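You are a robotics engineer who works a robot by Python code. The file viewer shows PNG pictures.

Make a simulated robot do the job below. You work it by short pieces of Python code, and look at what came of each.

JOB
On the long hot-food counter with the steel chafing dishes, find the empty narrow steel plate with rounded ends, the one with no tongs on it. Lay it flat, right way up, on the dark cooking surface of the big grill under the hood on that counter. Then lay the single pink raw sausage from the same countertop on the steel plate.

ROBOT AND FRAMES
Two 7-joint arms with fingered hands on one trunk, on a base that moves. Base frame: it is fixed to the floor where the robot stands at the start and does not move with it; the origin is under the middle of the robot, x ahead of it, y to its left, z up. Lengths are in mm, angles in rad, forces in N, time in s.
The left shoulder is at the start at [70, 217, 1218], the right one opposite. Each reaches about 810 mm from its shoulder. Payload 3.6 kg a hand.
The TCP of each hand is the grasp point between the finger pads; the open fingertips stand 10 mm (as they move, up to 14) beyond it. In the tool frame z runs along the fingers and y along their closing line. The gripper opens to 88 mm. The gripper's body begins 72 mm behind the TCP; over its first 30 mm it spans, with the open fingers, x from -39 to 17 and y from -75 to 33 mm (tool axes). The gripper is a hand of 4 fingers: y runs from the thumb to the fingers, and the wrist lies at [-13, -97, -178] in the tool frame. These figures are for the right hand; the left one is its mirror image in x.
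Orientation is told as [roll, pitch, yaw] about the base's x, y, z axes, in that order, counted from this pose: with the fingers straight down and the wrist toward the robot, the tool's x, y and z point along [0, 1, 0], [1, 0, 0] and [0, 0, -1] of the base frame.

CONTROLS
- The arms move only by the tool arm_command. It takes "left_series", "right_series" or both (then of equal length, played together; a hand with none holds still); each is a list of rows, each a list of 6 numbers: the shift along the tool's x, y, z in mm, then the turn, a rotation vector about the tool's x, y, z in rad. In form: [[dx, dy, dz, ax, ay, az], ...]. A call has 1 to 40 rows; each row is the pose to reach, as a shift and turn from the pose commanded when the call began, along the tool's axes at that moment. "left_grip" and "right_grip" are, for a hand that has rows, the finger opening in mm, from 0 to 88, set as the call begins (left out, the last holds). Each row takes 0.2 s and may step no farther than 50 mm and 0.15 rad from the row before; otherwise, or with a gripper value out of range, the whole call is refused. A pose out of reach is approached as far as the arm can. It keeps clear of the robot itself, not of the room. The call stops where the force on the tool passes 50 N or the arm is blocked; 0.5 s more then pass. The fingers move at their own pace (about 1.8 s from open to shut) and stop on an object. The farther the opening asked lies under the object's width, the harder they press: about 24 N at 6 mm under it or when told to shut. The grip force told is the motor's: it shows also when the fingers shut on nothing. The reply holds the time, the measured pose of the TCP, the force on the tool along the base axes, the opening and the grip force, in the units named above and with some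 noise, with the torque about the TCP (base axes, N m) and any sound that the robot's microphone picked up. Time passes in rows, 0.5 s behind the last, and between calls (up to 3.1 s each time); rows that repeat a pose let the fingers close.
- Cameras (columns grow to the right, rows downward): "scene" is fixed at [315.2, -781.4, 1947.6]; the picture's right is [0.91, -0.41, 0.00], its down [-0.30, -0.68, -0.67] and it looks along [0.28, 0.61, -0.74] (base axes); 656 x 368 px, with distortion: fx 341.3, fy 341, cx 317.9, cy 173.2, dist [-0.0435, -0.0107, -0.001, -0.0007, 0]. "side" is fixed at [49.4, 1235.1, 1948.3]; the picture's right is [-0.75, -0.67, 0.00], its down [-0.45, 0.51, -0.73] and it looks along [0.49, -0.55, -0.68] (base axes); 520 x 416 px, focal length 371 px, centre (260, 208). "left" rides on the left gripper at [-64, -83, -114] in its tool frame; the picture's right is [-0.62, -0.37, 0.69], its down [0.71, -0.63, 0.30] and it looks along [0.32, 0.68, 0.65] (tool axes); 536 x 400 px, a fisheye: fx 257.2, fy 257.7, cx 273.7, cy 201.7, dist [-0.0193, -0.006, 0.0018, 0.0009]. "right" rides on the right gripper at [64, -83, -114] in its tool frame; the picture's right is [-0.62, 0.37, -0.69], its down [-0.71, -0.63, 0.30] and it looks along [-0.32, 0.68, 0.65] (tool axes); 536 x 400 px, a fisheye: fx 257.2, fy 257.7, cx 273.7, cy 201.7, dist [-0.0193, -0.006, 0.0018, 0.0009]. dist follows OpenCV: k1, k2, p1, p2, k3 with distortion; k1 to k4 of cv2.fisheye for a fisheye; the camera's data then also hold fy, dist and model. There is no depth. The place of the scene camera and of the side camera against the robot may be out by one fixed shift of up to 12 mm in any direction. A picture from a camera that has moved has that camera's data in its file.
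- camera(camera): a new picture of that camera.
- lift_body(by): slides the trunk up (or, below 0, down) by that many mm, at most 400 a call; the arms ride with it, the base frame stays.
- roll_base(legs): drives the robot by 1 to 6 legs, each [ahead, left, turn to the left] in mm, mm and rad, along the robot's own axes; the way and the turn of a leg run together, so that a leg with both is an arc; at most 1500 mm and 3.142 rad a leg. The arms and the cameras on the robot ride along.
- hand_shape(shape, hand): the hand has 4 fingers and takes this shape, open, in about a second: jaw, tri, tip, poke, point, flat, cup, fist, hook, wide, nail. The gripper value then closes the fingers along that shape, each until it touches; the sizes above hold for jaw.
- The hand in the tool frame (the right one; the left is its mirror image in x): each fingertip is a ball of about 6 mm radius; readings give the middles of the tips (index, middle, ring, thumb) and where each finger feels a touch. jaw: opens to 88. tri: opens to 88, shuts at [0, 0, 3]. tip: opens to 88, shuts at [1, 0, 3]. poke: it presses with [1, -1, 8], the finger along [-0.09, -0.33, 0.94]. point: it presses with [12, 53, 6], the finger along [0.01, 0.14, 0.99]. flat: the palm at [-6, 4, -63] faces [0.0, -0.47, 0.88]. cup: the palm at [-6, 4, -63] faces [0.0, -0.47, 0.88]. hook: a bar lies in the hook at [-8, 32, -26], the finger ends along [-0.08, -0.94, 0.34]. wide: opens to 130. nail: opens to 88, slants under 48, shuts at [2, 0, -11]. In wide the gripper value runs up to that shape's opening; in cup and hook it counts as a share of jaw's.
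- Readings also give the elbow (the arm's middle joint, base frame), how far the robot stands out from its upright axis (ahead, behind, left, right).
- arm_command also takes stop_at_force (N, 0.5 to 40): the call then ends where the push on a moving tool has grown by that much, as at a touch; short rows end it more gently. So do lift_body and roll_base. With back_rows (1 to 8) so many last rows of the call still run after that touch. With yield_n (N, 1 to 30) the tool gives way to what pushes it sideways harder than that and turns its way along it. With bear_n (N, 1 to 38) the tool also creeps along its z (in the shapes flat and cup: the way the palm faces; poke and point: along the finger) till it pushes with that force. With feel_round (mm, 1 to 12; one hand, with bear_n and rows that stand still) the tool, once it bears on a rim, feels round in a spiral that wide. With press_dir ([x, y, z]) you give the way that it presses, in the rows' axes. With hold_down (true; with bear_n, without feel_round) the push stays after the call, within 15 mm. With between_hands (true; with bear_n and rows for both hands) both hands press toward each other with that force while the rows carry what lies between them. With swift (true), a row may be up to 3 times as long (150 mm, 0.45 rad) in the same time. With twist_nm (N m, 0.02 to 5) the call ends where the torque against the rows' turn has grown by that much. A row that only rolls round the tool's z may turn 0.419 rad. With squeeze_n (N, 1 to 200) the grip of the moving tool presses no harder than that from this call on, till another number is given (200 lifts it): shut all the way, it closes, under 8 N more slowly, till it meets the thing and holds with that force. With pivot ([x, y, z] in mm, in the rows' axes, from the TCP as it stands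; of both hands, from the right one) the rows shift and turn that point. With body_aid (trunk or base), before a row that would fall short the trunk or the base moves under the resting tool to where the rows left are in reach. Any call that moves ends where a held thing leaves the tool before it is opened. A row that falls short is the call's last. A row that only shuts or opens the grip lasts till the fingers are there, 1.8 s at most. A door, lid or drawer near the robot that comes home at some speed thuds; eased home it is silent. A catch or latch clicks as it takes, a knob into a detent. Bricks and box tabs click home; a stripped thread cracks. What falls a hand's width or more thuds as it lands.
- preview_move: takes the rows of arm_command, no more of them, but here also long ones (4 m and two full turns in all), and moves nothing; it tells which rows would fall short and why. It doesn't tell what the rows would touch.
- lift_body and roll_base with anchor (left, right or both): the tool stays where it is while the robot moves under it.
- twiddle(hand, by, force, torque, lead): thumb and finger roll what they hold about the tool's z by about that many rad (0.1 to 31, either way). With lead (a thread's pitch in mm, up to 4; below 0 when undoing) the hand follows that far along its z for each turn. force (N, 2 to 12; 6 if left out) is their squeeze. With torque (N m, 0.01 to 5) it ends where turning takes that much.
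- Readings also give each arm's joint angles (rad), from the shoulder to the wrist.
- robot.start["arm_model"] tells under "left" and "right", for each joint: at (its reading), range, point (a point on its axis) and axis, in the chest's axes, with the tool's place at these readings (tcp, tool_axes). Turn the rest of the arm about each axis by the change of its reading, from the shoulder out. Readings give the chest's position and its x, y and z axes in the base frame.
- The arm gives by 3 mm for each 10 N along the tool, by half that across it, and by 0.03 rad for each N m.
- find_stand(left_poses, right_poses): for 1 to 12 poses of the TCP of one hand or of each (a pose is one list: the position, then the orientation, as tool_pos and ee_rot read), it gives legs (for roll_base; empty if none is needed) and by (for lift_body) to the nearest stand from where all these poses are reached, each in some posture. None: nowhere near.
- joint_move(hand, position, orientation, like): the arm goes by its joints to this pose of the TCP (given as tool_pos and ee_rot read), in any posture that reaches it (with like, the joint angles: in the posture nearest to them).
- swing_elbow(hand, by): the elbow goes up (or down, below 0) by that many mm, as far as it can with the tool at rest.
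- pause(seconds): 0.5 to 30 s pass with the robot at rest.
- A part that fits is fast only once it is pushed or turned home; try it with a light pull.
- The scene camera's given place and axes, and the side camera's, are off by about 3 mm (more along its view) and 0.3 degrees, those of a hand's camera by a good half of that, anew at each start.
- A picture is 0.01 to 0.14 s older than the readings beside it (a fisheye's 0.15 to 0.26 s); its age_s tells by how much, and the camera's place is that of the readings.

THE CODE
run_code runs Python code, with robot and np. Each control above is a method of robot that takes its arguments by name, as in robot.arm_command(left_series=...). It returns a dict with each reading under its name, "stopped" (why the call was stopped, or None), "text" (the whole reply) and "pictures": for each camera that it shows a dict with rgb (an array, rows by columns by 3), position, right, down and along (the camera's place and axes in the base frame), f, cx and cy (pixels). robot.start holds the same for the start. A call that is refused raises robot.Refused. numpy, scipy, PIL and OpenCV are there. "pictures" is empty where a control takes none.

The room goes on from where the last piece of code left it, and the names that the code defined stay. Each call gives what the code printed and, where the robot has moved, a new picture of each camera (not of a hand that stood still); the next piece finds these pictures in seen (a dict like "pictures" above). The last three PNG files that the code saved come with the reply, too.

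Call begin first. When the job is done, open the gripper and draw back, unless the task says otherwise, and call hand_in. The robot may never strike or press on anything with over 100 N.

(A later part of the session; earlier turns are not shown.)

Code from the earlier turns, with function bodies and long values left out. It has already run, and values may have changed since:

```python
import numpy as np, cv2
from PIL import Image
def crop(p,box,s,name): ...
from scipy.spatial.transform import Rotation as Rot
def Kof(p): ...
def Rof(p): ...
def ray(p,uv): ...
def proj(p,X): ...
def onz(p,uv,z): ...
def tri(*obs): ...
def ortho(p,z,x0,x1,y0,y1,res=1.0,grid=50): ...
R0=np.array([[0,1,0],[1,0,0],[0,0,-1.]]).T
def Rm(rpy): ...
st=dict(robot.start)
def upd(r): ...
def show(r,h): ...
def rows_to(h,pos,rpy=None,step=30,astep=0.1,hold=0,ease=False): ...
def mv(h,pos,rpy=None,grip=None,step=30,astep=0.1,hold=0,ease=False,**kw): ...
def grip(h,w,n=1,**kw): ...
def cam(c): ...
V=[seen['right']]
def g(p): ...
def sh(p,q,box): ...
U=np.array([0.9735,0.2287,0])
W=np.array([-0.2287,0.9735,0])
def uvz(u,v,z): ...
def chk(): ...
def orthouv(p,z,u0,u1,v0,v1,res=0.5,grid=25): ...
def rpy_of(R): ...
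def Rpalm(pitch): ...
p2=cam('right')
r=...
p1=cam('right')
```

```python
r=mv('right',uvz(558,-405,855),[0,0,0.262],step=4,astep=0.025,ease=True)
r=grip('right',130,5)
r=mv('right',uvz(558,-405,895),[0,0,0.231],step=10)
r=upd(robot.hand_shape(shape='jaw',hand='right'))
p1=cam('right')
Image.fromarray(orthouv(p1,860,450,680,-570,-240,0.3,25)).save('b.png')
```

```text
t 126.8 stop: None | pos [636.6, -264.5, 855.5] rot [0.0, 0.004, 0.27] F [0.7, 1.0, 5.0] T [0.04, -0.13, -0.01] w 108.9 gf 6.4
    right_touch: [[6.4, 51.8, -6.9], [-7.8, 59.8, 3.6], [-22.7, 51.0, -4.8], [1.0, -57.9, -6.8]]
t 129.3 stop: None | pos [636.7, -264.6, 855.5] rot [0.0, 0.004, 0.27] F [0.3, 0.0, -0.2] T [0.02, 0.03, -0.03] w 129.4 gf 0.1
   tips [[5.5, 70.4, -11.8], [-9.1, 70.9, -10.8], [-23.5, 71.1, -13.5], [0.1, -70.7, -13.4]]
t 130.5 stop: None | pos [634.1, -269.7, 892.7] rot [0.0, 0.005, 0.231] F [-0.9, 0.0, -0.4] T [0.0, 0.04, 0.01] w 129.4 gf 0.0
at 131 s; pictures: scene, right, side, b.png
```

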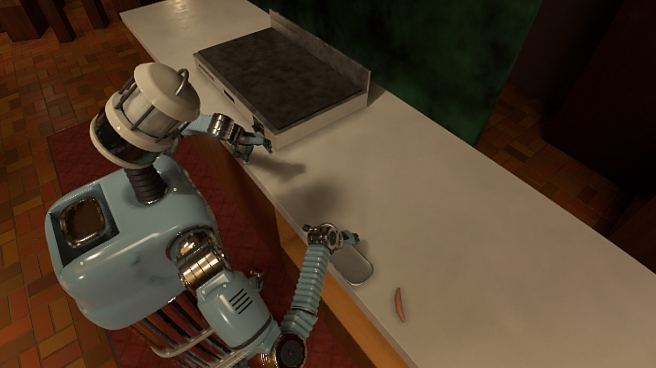

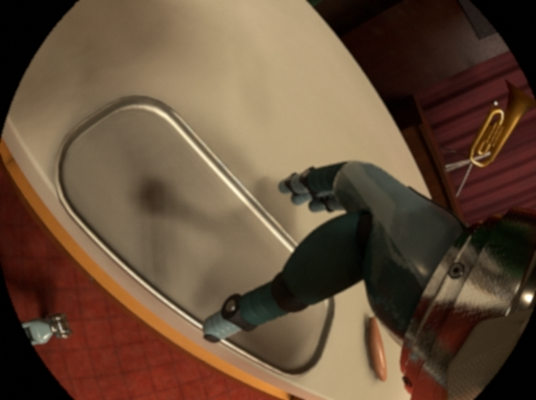

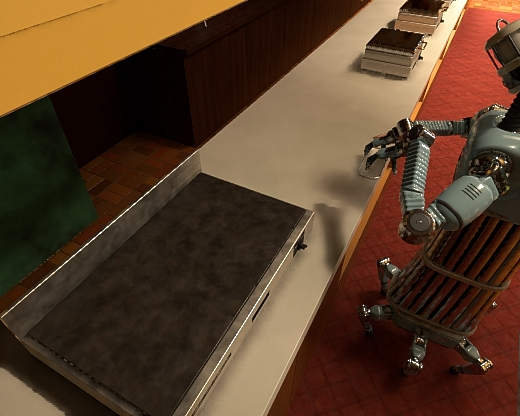

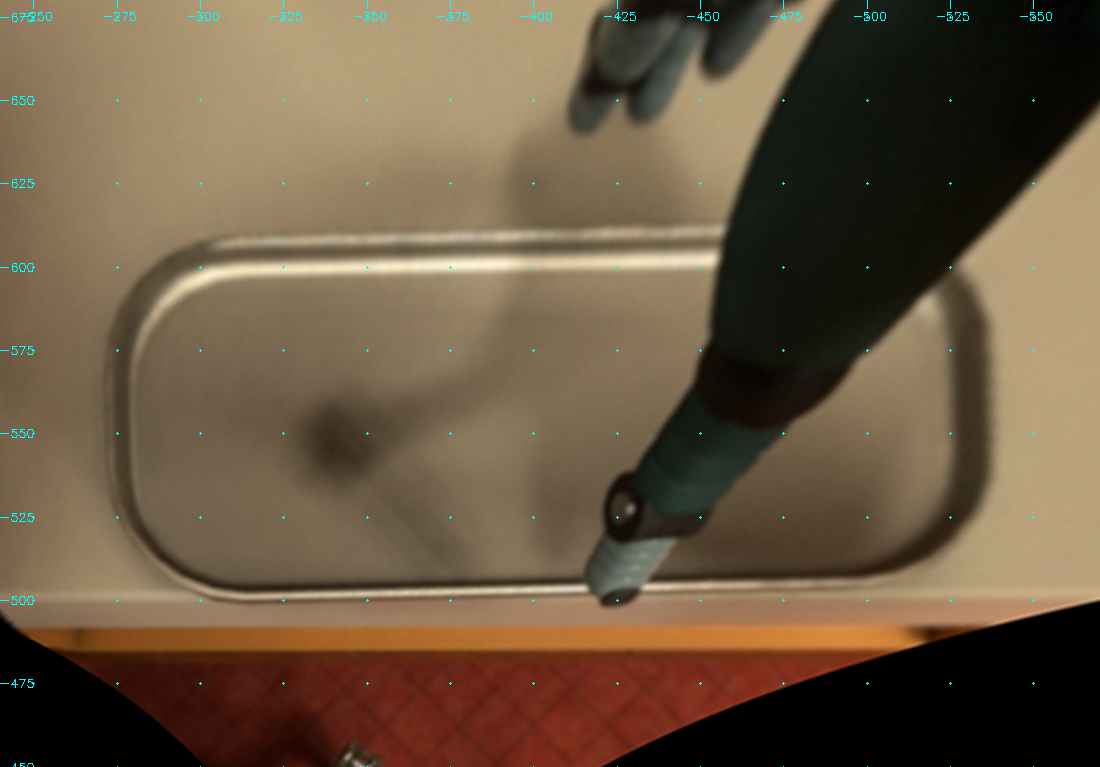

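```python
r=mv('right',uvz(574,-402,875),[0,0,0.231],grip=20,step=8,hold=8,squeeze_n=200)
r=mv('right',uvz(574,-402,855),[0,0,0.231],step=2,stop_at_force=2)
rows=[[0,0,0,0,0,0]]*3+[[0,-2*i,0,0,0,0] for i in range(1,11)]
r=upd(robot.arm_command(right_series=rows,bear_n=3.5)); show(r,'right')
p1=cam('right')
Image.fromarray(orthouv(p1,860,430,640,-570,-240,0.3,25)).save('b.png')
```

```text
t 134.0 stop: None | pos [649.8, -261.0, 873.5] rot [0.0, 0.005, 0.231] F [0.5, -0.2, 0.3] T [-0.02, -0.01, 0.0] w 19.4 gf 0.0
t 136.2 stop: stopped in row 8 (right hand): the force on the tool changed by as much as was asked; the commanded pose now lies on the row's line, as far along as the tool got | pos [650.9, -260.0, 864.2] rot [-0.001, 0.0, 0.229] F [-1.0, -0.2, 0.5] T [-0.01, -0.04, -0.01] w 19.5 gf 0.0
t 139.3 stop: None | pos [633.3, -263.8, 864.5] rot [0.001, -0.002, 0.229] F [0.8, 0.3, 3.5] T [0.01, 0.07, -0.01] w 19.2 gf 0.1
    right_touch: [-, -, -, [2.5, -19.5, 9.6]]
at 139 s; pictures: scene, right, side, b.png
```

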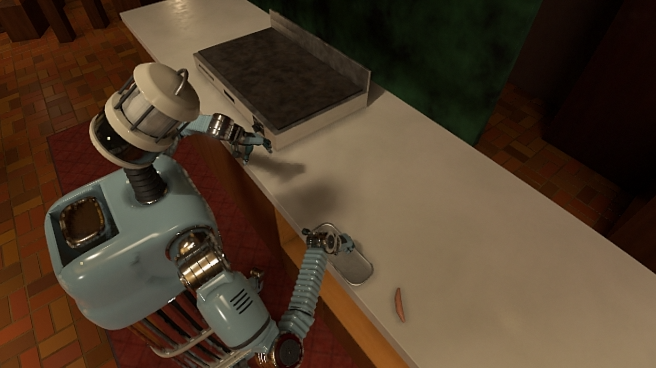

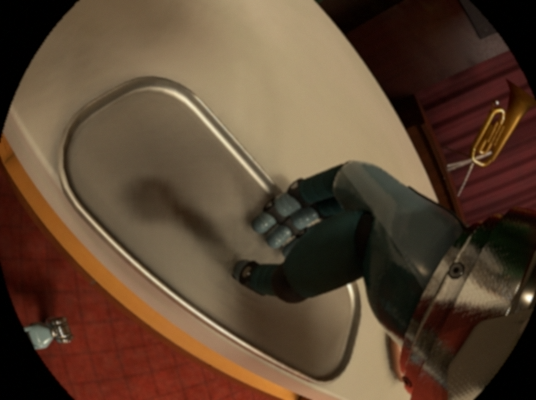

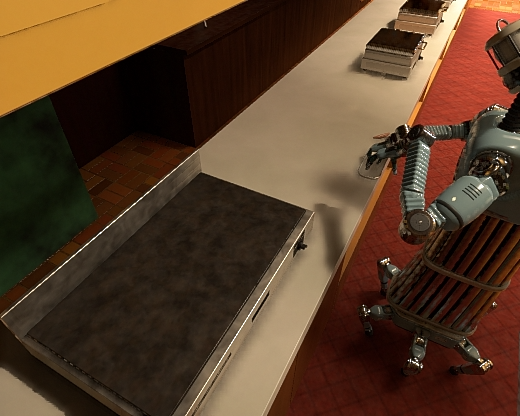

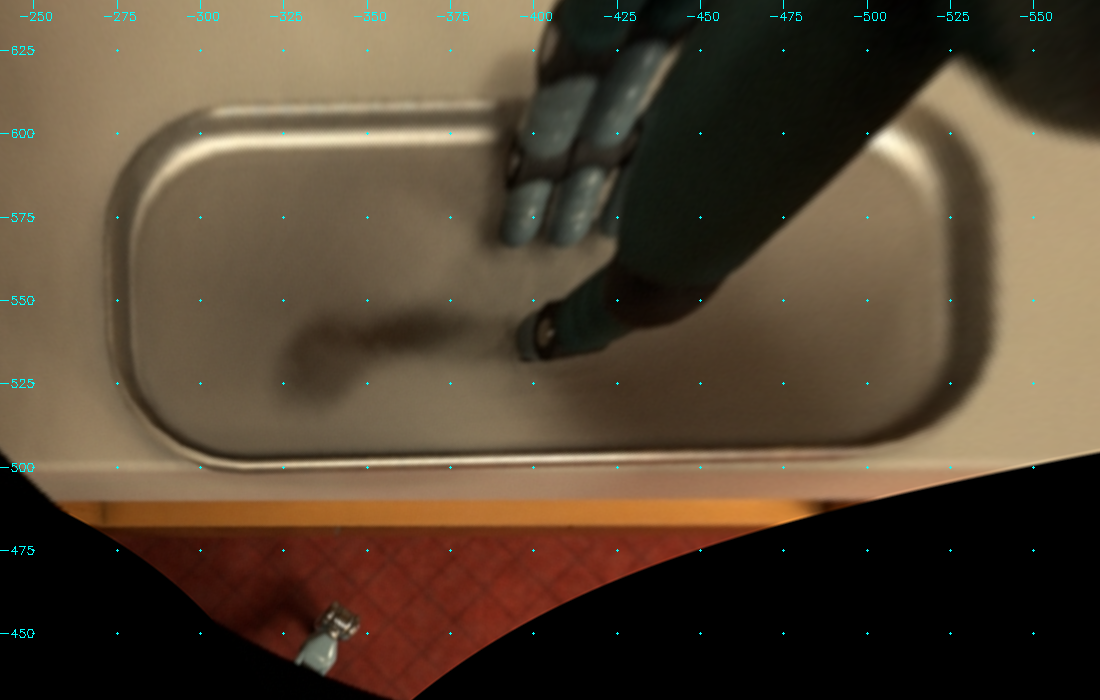

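```python
r=mv('right',uvz(560,-402,890),[0,0,0.231],step=8)
ori=[0.04,0.15,0.24]
r=mv('right',uvz(590,-396,888),ori,grip=60,step=8,astep=0.05,hold=4)
r=mv('right',uvz(590,-396,866.5),ori,step=3,stop_at_force=2.5)
print(r['right_fingertips'])
r=mv('right',uvz(563,-396,866.5),ori,step=2,stop_at_force=6)
p1=cam('right')
Image.fromarray(orthouv(p1,860,430,640,-570,-240,0.3,25)).save('b.png')
```

```text
t 140.5 stop: None | pos [635.1, -260.7, 887.0] rot [-0.001, 0.0, 0.229] F [0.2, -0.5, -0.5] T [0.0, 0.01, -0.02] w 19.5 gf 0.0
t 142.2 stop: None | pos [665.6, -251.6, 888.5] rot [0.039, 0.153, 0.24] F [1.3, 0.5, -0.9] T [0.01, 0.01, 0.01] w 61.6 gf 0.1
t 144.4 stop: None | pos [665.1, -251.4, 867.8] rot [0.042, 0.146, 0.24] F [-0.3, 0.8, 0.9] T [0.05, -0.03, -0.01] w 61.6 gf 0.1
[[5.9, 36.4, 2.7], [-9.0, 36.5, 3.3], [-23.4, 35.7, 0.1], [0.1, -36.9, 3.1]]
t 147.5 stop: None | pos [638.3, -255.4, 865.9] rot [0.04, 0.142, 0.241] F [1.2, 1.2, 2.2] T [-0.01, -0.11, 0.04] w 62.3 gf 0.1
    right_touch: [-, [-12.1, 35.9, 8.3], -, -]
at 148 s; pictures: scene, right, side, b.png
```

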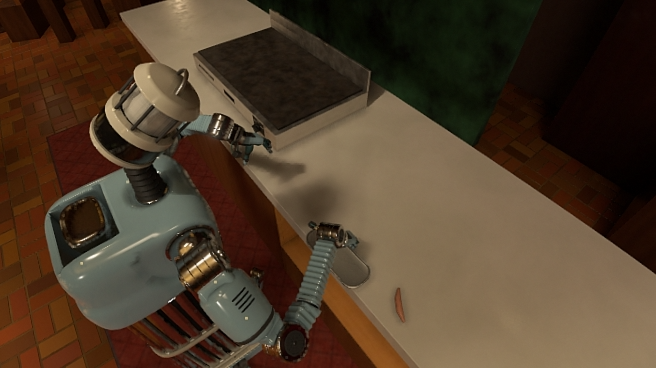

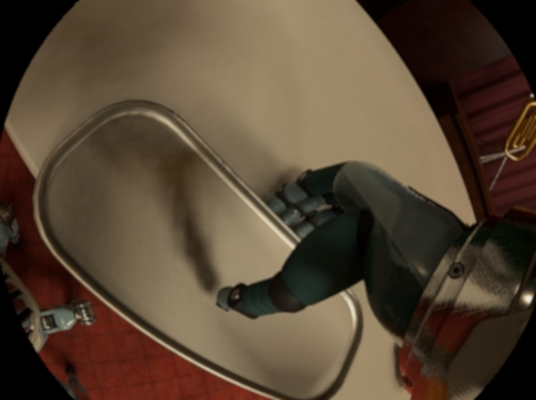

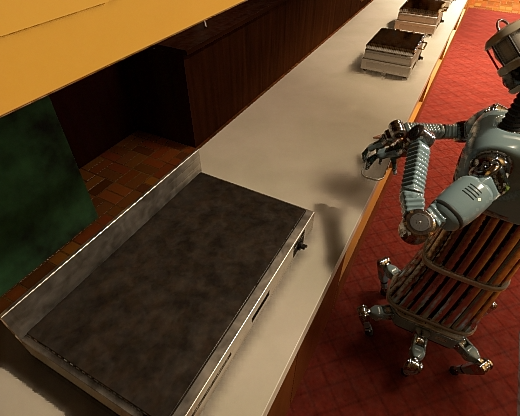

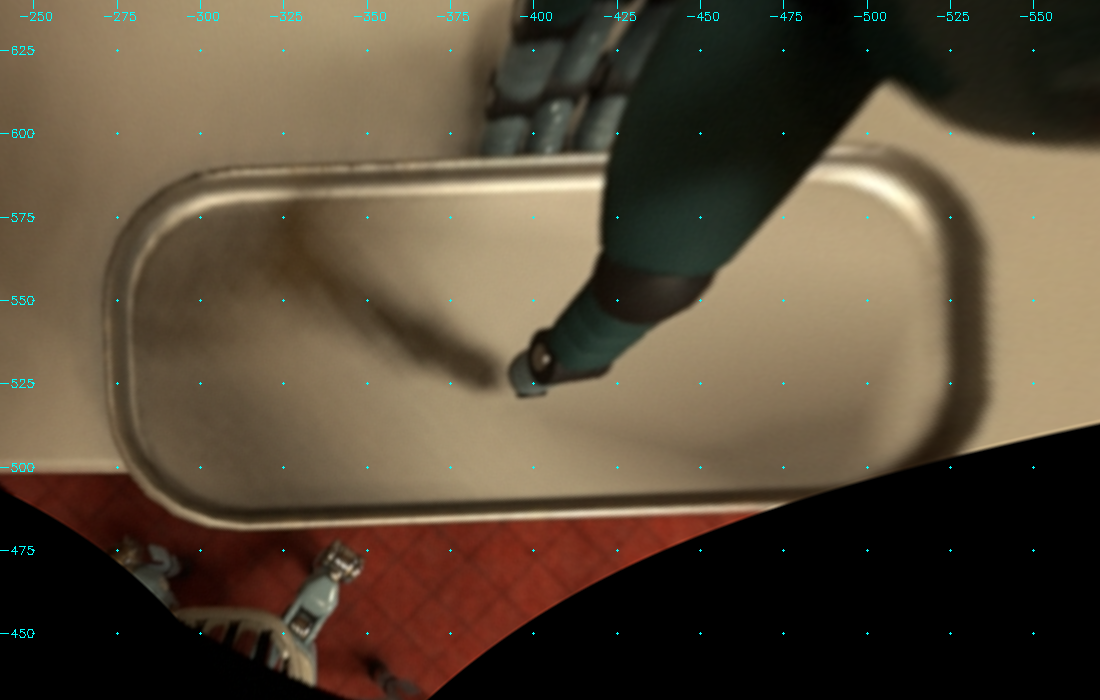

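```python
r=mv('right',uvz(546,-396,867),[0.04,0.15,0.215],step=2,stop_at_force=6)
p1=cam('right')
r=mv('right',uvz(556,-396,868),None,step=3)
r=mv('right',uvz(560,-396,910),None,step=8)
r=mv('right',uvz(540,-420,940),[0,0,0.231],step=15,hold=2)
p2=cam('right')
Image.fromarray(np.vstack([orthouv(p,860,440,600,-570,-240,0.3,25) for p in (p1,p2)])).save('b.png')
print(r['right_joint angles'],r['right_elbow'])
```

```text
t 149.8 stop: None | pos [621.8, -262.6, 866.2] rot [0.039, 0.153, 0.224] F [0.7, -0.7, 2.0] T [0.03, -0.03, 0.01] w 62.1 gf 0.0
    right_touch: [-, [-13.2, 36.4, 9.4], -, -]
t 150.9 stop: None | pos [632.6, -259.3, 868.5] rot [0.038, 0.155, 0.214] F [-0.4, 1.4, -0.4] T [0.0, 0.02, -0.04] w 61.9 gf 0.1
t 152.6 stop: None | pos [635.7, -255.8, 909.1] rot [0.038, 0.154, 0.214] F [-0.2, 0.4, 0.1] T [-0.03, -0.01, 0.02] w 61.8 gf 0.1
t 153.6 stop: None | pos [620.2, -284.0, 940.7] rot [-0.002, 0.001, 0.233] F [-0.2, -0.3, -0.4] T [0.03, 0.0, -0.02] w 61.8 gf 0.0
[0.145, 1.045, -0.344, 2.218, 0.62, -1.267, 0.754] [323.3, -564.5, 1074.6]
at 154 s; pictures: scene, right, side, b.png
```

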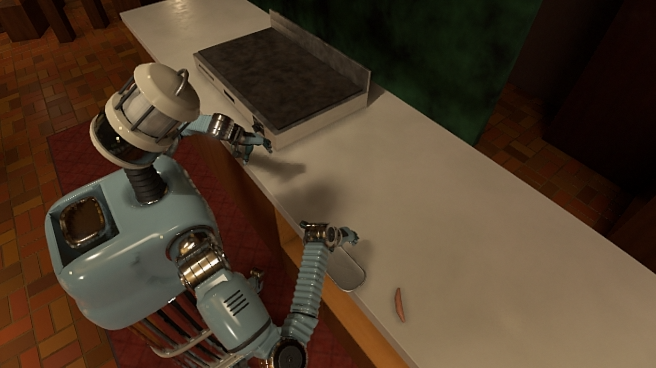

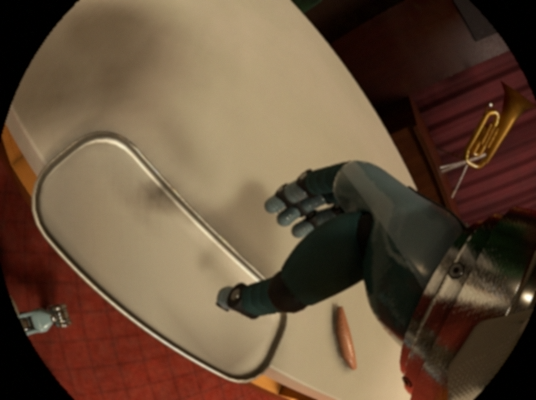

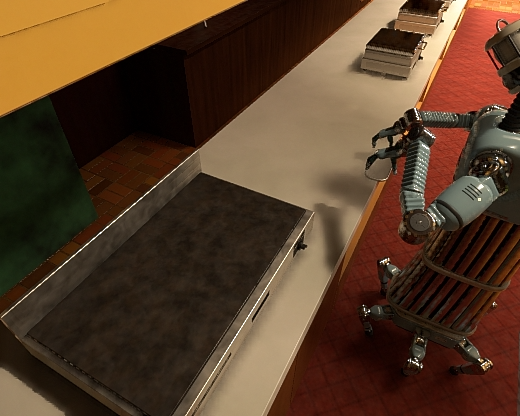

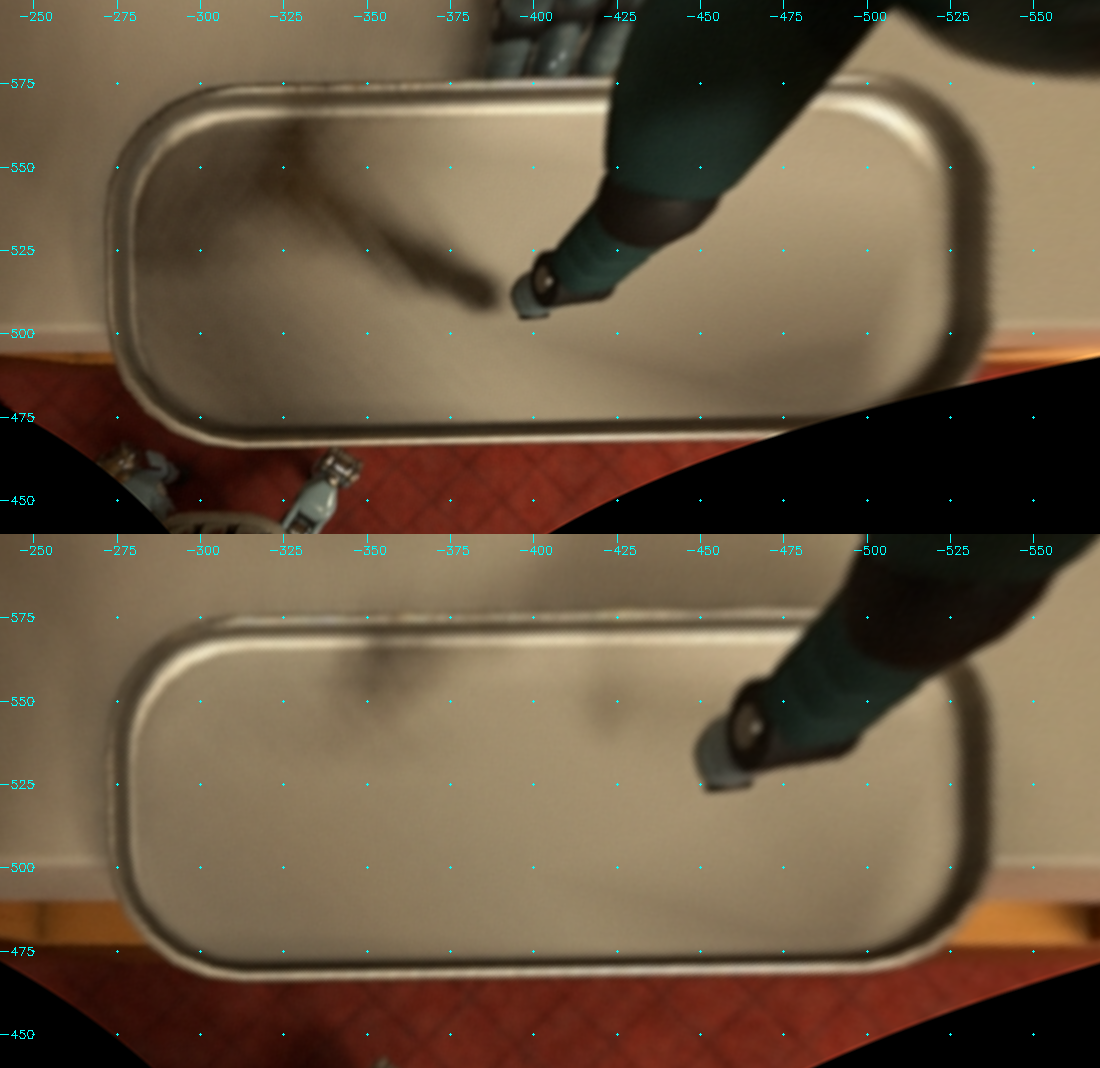

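```python
r=mv('right',uvz(520,-420,1040),[0,0,0.231],step=25,ease=True)
r=upd(robot.roll_base(legs=[[-100,0,0]])); print(r['robot x, y, heading'],r['right_tool_pos'],r['right_joint angles'])
from scipy.optimize import least_squares
AM=robot.start['arm_model']
def fk(h,q):
    m=AM[h];R=np.eye(3);t=np.zeros(3);pts=[]
    for i in range(7):
        p=np.array(m['point'][i]);a=np.array(m['axis'][i]);a=a/np.linalg.norm(a)
        pts.append(R@p+t)
        Ri=Rot.from_rotvec(a*(q[i]-m['at'][i])).as_matrix()
        t=R@(p-Ri@p)+t;R=R@Ri
    C=np.array(st['chest axes']).T;c=np.array(st['chest position'])
    return C@(R@np.array(m['tcp'])+t)+c, C@R@np.array(m['tool_axes']).T,[C@p+c for p in pts]
print(fk('right',st['right_joint angles'])[0])
def ik(h,pos,R,q0,w=3):
    rg=np.array(AM[h]['range']);mid=rg.mean(1);half=(rg[:,1]-rg[:,0])/2
    def f(q):
        p,Rr,_=fk(h,q); return np.r_[p-pos,300*Rot.from_matrix(R.T@Rr).as_rotvec(),w*((q-mid)/half)**3]
    s=least_squares(f,np.clip(q0,rg[:,0]+1e-3,rg[:,1]-1e-3),bounds=(rg[:,0],rg[:,1]))
    return s.x,np.linalg.norm(s.fun[:6])
M=np.array([U,W,[0,0,1]])
rng=np.random.default_rng(0);sols=[]
rg=np.array(AM['right']['range'])
for i in range(25):
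    q,e=ik('right',uvz(490,-404,851),Rpalm(0.1),rng.uniform(rg[:,0],rg[:,1]))
    if e<2 and not any(np.abs(q-s).max()<0.3 for s in sols):
        sols.append(q); print(q,'elbow',M@fk('right',q)[2][3],'wrist',M@fk('right',q)[2][5])
```

```text
t 155.4 stop: None | pos [603.9, -294.3, 1040.8] rot [-0.002, 0.003, 0.233] F [0.1, -0.7, 0.6] T [0.0, 0.03, 0.01] w 61.8 gf 0.1
[5.8, -172.8, 0.234] [502.8, -311.7, 1041.0] [0.258, 1.138, -0.169, 2.349, 0.88, -1.48, 0.757]
[ 504.15 -312.46 1040.42]
[ 0.56  1.08 -1.25  1.98  0.03 -0.88 -1.73] elbow [ 129.16 -618.49 1091.85] wrist [ 322.73 -391.39  965.18]
[-0.23 -0.2   0.12  1.98  0.01 -0.91  2.91] elbow [   3.74 -336.78  946.39] wrist [ 322.71 -391.53  965.15]
at 158 s; pictures: scene, right, left, side
```

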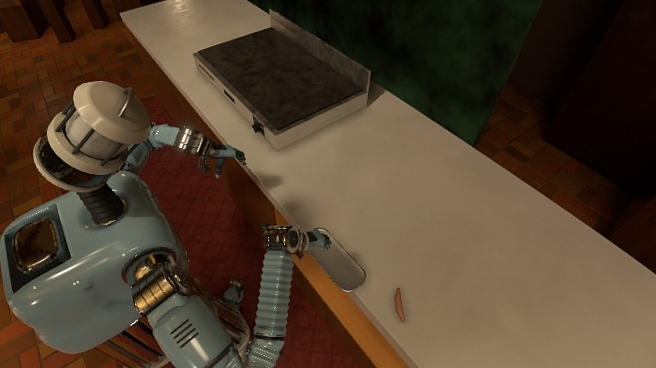

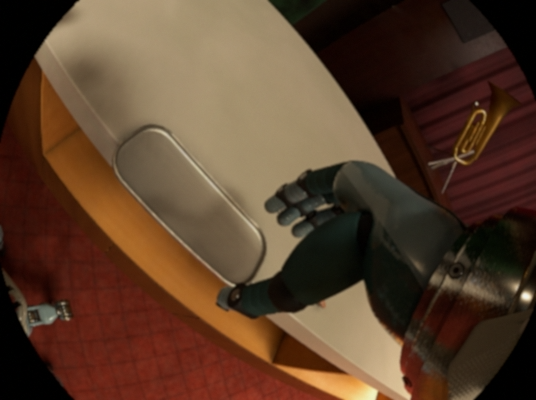

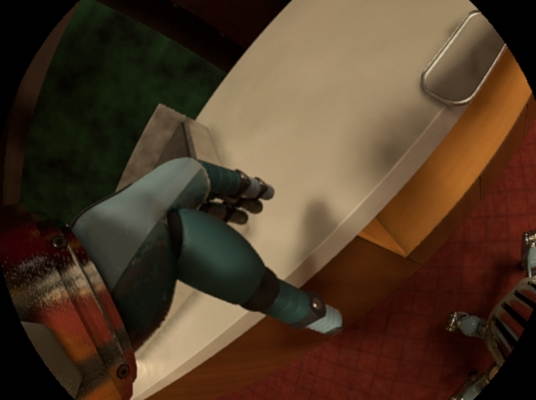

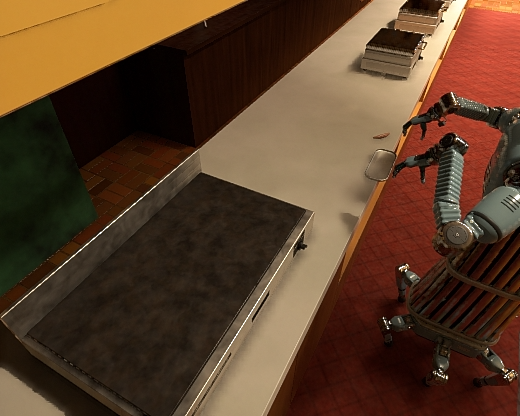

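```python
q0=np.array(st['right_joint angles'])
q1,e=ik('right',uvz(470,-404,1000),Rpalm(0.1),sols[0]);print(q1,e)
low=1e9
for f in np.linspace(0,1,7):
    p,Rr,pts=fk('right',q0+(q1-q0)*f); c=p+Rr@np.array([64,-83,-114]); print(M@p,'cam',M@c,'wrist',M@pts[5]); low=min(low,p[2],c[2])
if low>960:
    r=upd(robot.joint_move(hand='right',position=[float(x) for x in uvz(470,-404,1000)],orientation=[float(x) for x in rpy_of(Rpalm(0.1))],like=[float(x) for x in q1])); show(r,'right'); print(r['right_joint angles'],M@r['right_elbow'])
```

```text
[ 0.84  1.33 -1.21  2.36  0.42 -1.09 -1.86] 0.04356755730724622
[ 419.33 -419.48 1040.42] cam [ 336.42 -355.55 1154.53] wrist [ 323.29 -431.99 1218.76]
[ 425.7  -421.7  1027.76] cam [ 313.5  -364.04 1117.58] wrist [ 324.29 -415.59 1203.44]
[ 435.88 -425.83 1019.61] cam [ 302.19 -390.17 1089.16] wrist [ 323.21 -402.98 1186.84]
[ 448.25 -427.81 1015.29] cam [ 305.05 -423.69 1074.1 ] wrist [ 320.34 -394.35 1169.24]
[ 460.06 -424.92 1012.58] cam [ 320.31 -453.25 1072.99] wrist [ 315.92 -389.71 1151.02]
[ 468.21 -416.49 1008.44] cam [ 342.66 -469.58 1081.94] wrist [ 310.05 -388.86 1132.54]
[ 470.04 -404.    999.98] cam [ 364.9  -468.01 1093.95] wrist [ 302.77 -391.4  1114.17]
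t 161.3 stop: None | pos [551.0, -285.0, 1000.7] rot [0.007, 1.476, -2.902] F [-0.1, 0.3, -0.1] T [0.04, 0.0, 0.0] w 61.8 gf 0.0
[0.77, 1.325, -1.138, 2.367, 0.408, -1.094, -1.878] [ 113.48 -652.96 1162.2 ]
at 161 s; pictures: scene, right, side
```

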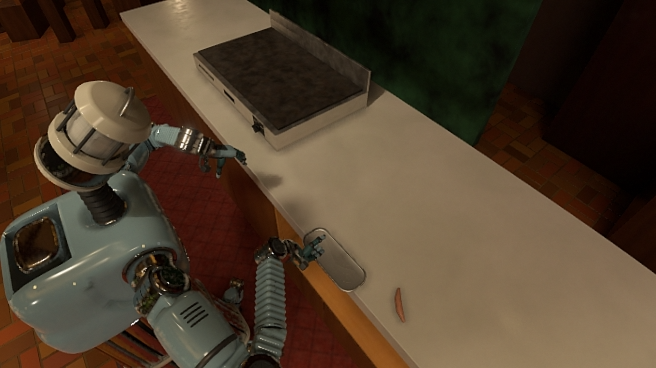

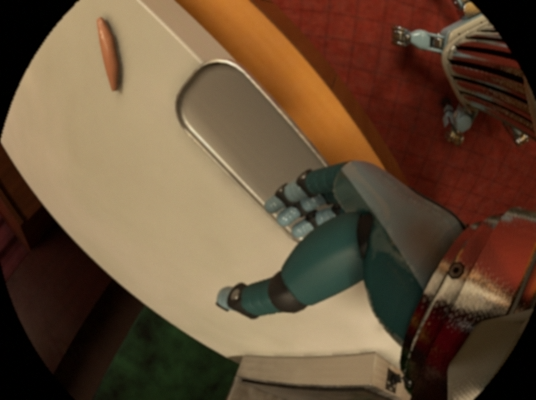

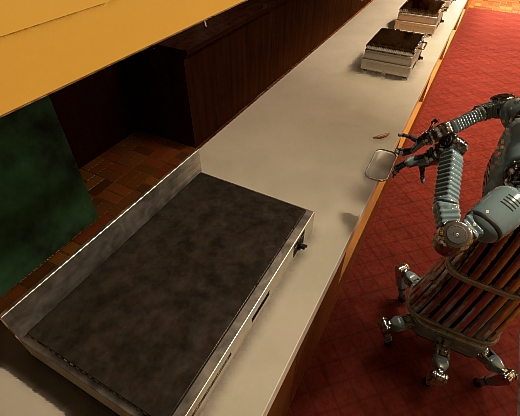

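```python
OP=rpy_of(Rpalm(0.04))
r=mv('right',uvz(430,-409,940),OP,grip=40,step=20,ease=True)
r=mv('right',uvz(435,-409,852),OP,step=15,ease=True,hold=2)
print(M@r['right_tool_pos'],r['right_fingertips'],r['right_joint angles'])
p1=cam('right')
Image.fromarray(orthouv(p1,860,420,600,-570,-240,0.3,25)).save('b.png')
```

```text
t 163.0 stop: None | pos [511.4, -300.3, 940.1] rot [0.006, 1.523, -2.905] F [-0.2, -0.1, -1.1] T [0.01, -0.02, -0.01] w 39.9 gf 0.0
t 165.5 stop: None | pos [516.5, -298.8, 851.7] rot [-0.027, 1.534, -2.937] F [0.3, -0.8, -0.4] T [-0.01, -0.02, -0.03] w 39.9 gf 0.0
[ 434.48 -409.01  851.7 ] [[5.2, 26.4, 2.7], [-8.6, 26.1, 3.1], [-23.6, 26.7, 0.4], [0.1, -25.5, 2.6]] [0.536, 1.204, -1.384, 2.138, -0.223, -0.929, -1.501]
at 166 s; pictures: scene, right, side, b.png
```

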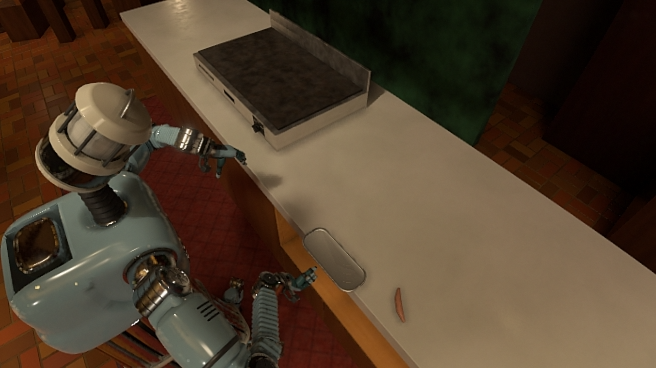

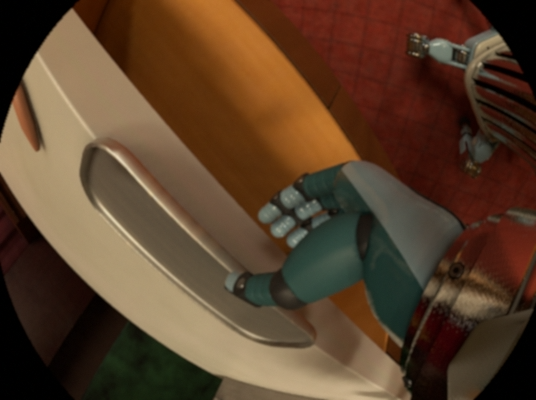

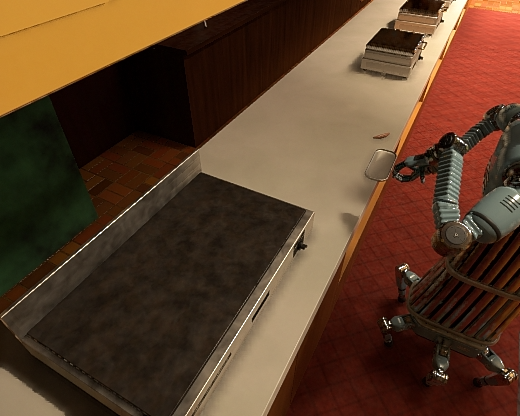

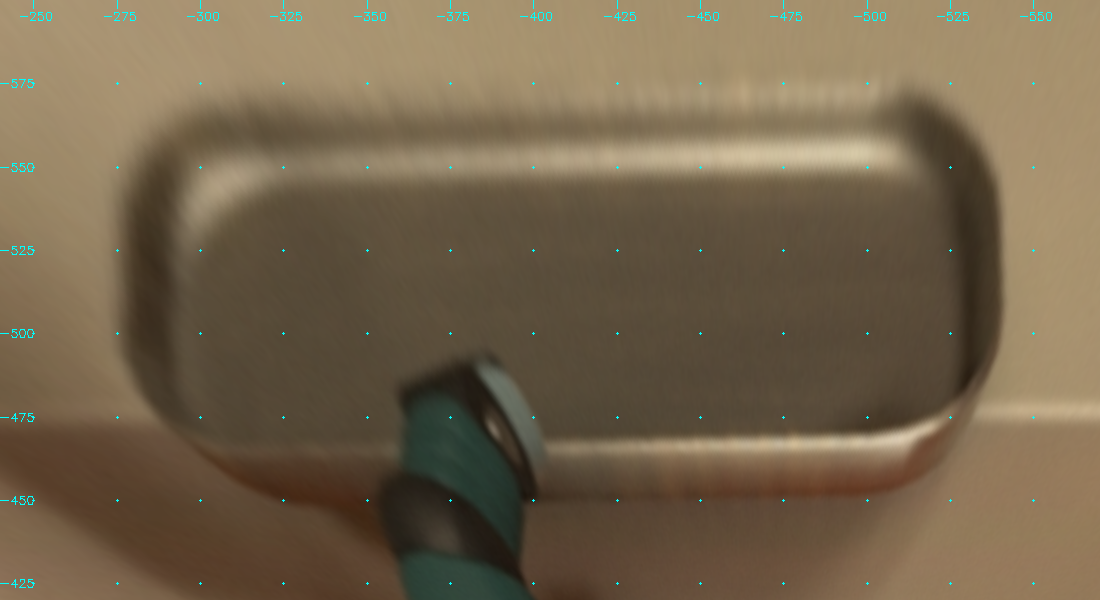

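```python
r=mv('right',uvz(470,-410,852),OP,step=6,stop_at_force=3)
if not r['stopped']: r=mv('right',uvz(489,-410,851.5),OP,step=3,stop_at_force=2.5)
print(M@r['right_tool_pos'],r['right_fingertips'])
r=grip('right',24,3)
crop(cam('right'),(150,130,400,380),4,'a.png')
```

```text
t 167.3 stop: None | pos [551.4, -291.7, 851.7] rot [-0.027, 1.534, -2.938] F [0.7, 0.0, 0.0] T [-0.02, -0.01, -0.02] w 39.9 gf 0.1
t 169.1 stop: None | pos [568.7, -288.2, 851.3] rot [0.124, 1.529, -2.788] F [0.5, 1.7, -1.1] T [0.0, -0.01, 0.0] w 39.9 gf 0.1
[ 487.72 -410.62  851.3 ] [[5.2, 26.4, 2.7], [-8.6, 26.1, 3.1], [-23.6, 26.7, 0.4], [0.1, -25.5, 2.6]]
t 170.7 stop: None | pos [568.7, -288.2, 851.3] rot [0.12, 1.527, -2.791] F [0.0, 0.6, -0.6] T [-0.01, 0.0, -0.01] w 23.5 gf 0.0
   tips [[5.4, 16.9, 3.4], [-8.6, 18.4, 3.5], [-22.7, 18.2, -0.4], [0.0, -18.8, 1.1]]
at 171 s; pictures: scene, right, side, a.png
```

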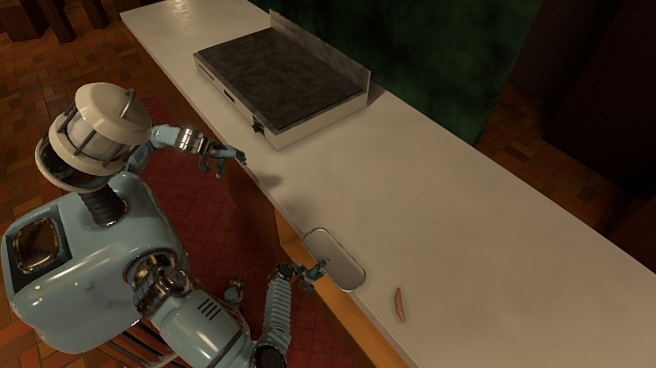

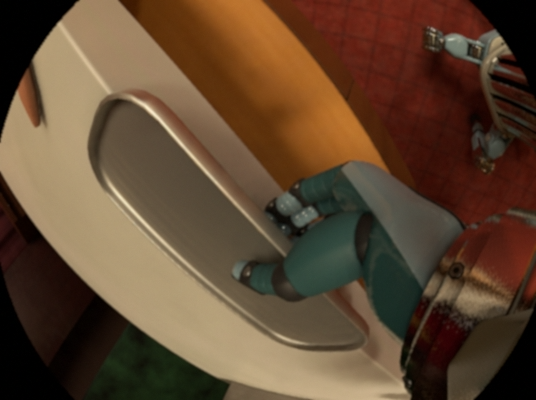

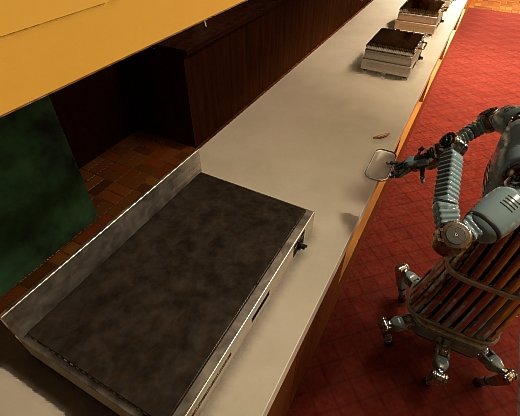

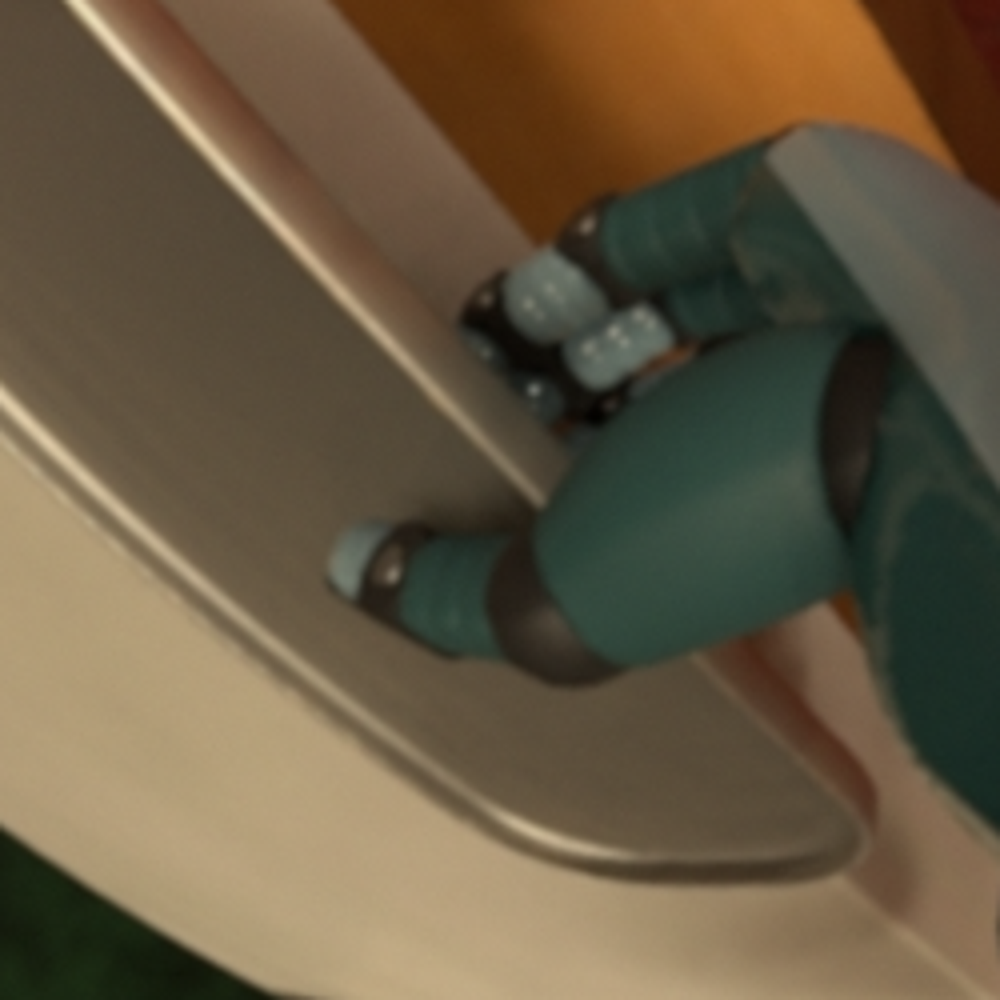

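```python
r=upd(robot.arm_command(right_series=[[0,0,1,0,0,0],[0,0,2,0,0,0]],stop_at_force=2.5)); show(r,'right')
r=grip('right',0,8,squeeze_n=200)
r=upd(robot.pause(seconds=1)); show(r,'right'); print(M@r['right_tool_pos'],r['right_fingertips'])
pa=cam('right')
crop(pa,(150,130,400,380),4,'a.png')
```

```text
t 171.3 stop: None | pos [571.6, -289.1, 851.1] rot [0.113, 1.529, -2.797] F [-2.5, -0.8, 0.4] T [-0.01, 0.01, -0.01] w 23.3 gf 0.1
    right_touch: [-, [-7.5, 16.2, 9.9], -, -]
t 174.7 stop: None | pos [571.6, -286.6, 851.6] rot [0.179, 1.527, -2.728] F [-1.1, 0.3, -0.6] T [-0.09, -0.02, 0.06] w 0.0 gf 23.9
    right_touch: [[5.1, -0.2, 2.1], [-7.2, 0.0, 3.7], [-22.9, -0.6, 0.1], [1.0, -3.7, 2.0]]
   tips [[5.0, 4.0, 3.0], [-9.1, 4.3, 3.1], [-23.9, 3.3, 0.7], [-0.3, -7.3, 1.7]]
t 175.7 stop: None | pos [571.3, -287.8, 851.3] rot [0.201, 1.527, -2.712] F [-0.1, -0.7, 0.2] T [-0.13, 0.01, -0.01] w 0.0 gf 24.3
    right_touch: [[4.6, 0.0, 2.4], [-10.7, 0.4, 2.7], [-22.5, 0.5, 0.0], [-1.2, -4.2, 2.2]]
[ 490.34 -410.83  851.3 ] [[4.9, 2.9, 3.1], [-11.1, 2.4, 2.8], [-24.2, 4.0, 0.7], [-0.3, -7.3, 1.7]]
at 176 s; pictures: scene, right, side, a.png
```

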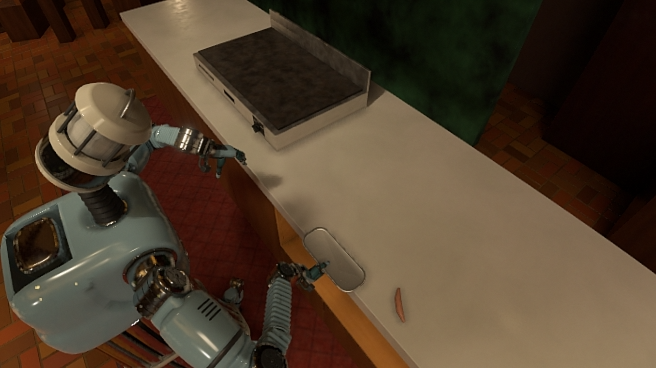

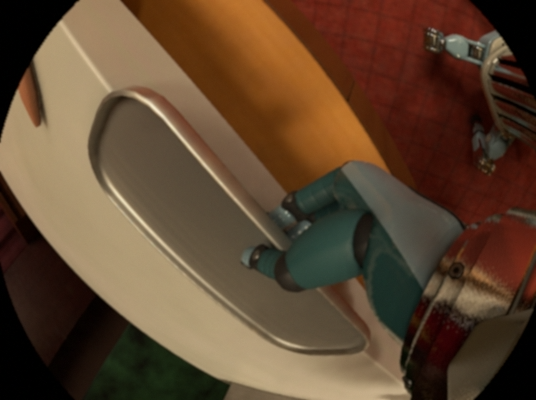

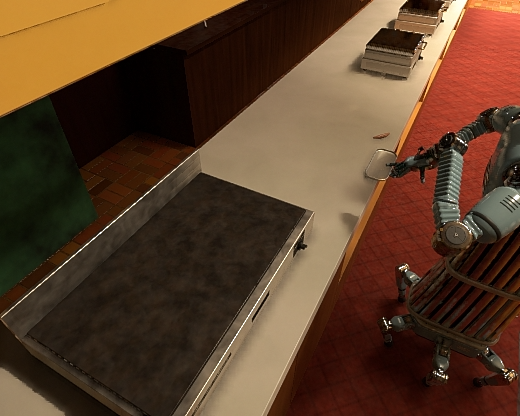

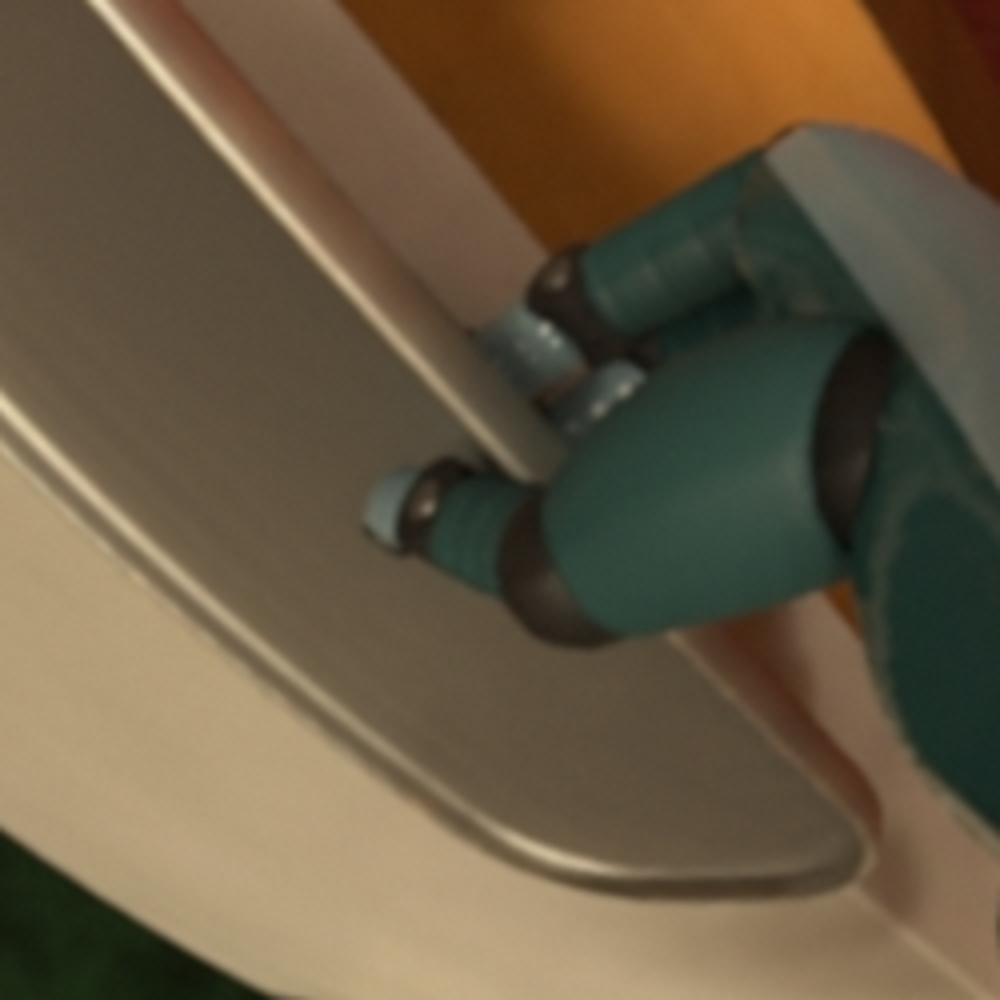

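```python
def chk():
    q=cam('right'); print('      img',sh(pa,q,(85,80,165,130)),sh(pa,q,(310,325,372,360)),'tips',st['right_fingertips']); return q
r=mv('right',uvz(489.5,-411,866),OP,step=3); chk()
for i in range(2):
    r=upd(robot.pause(seconds=2)); show(r,'right'); q=chk()
Image.fromarray(np.hstack([pa['rgb'],q['rgb']])).resize((1608,600),Image.BICUBIC).save('a.png')
```

```text
t 177.0 stop: None | pos [572.0, -288.7, 864.9] rot [-0.209, 1.526, -3.122] F [0.1, 0.3, -1.9] T [-0.02, 0.02, 0.0] w 0.0 gf 23.4
    right_touch: [[4.6, 1.1, 3.7], [-7.3, -0.2, 2.7], [-22.5, -2.4, -1.6], [-0.4, -3.5, 1.9]]
      img (10, -6, 0.97) (-2, 9, 0.94) tips [[4.7, 4.1, 2.2], [-7.5, 3.0, 2.8], [-23.1, 2.9, -0.4], [1.3, -7.1, 2.2]]
t 179.0 stop: None | pos [572.1, -288.6, 865.3] rot [-0.215, 1.527, -3.128] F [0.1, -0.5, -1.4] T [-0.05, 0.06, 0.03] w 0.0 gf 23.8
    right_touch: [[5.0, 0.7, 3.0], [-7.2, 0.2, 2.6], [-23.1, -1.8, 0.1], [0.1, -3.3, 2.5]]
      img (11, -6, 0.95) (-2, 10, 0.94) tips [[4.7, 4.1, 2.2], [-7.5, 3.0, 2.8], [-23.1, 2.9, -0.4], [1.3, -7.1, 2.2]]
t 181.0 stop: None | pos [572.0, -288.5, 865.3] rot [-0.211, 1.527, -3.123] F [0.5, 0.3, -0.5] T [-0.06, 0.06, 0.0] w 0.0 gf 24.1
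    right_touch: [[4.8, 0.8, 3.2], [-6.6, -0.1, 3.0], [-23.0, -1.6, 0.3], [-0.3, -4.1, 1.7]]
      img (11, -9, 0.96) (-4, 10, 0.94) tips [[4.7, 4.1, 2.2], [-7.5, 3.0, 2.8], [-22.5, 1.9, 0.0], [1.3, -7.1, 2.2]]
at 181 s; pictures: scene, right, side, a.png
```

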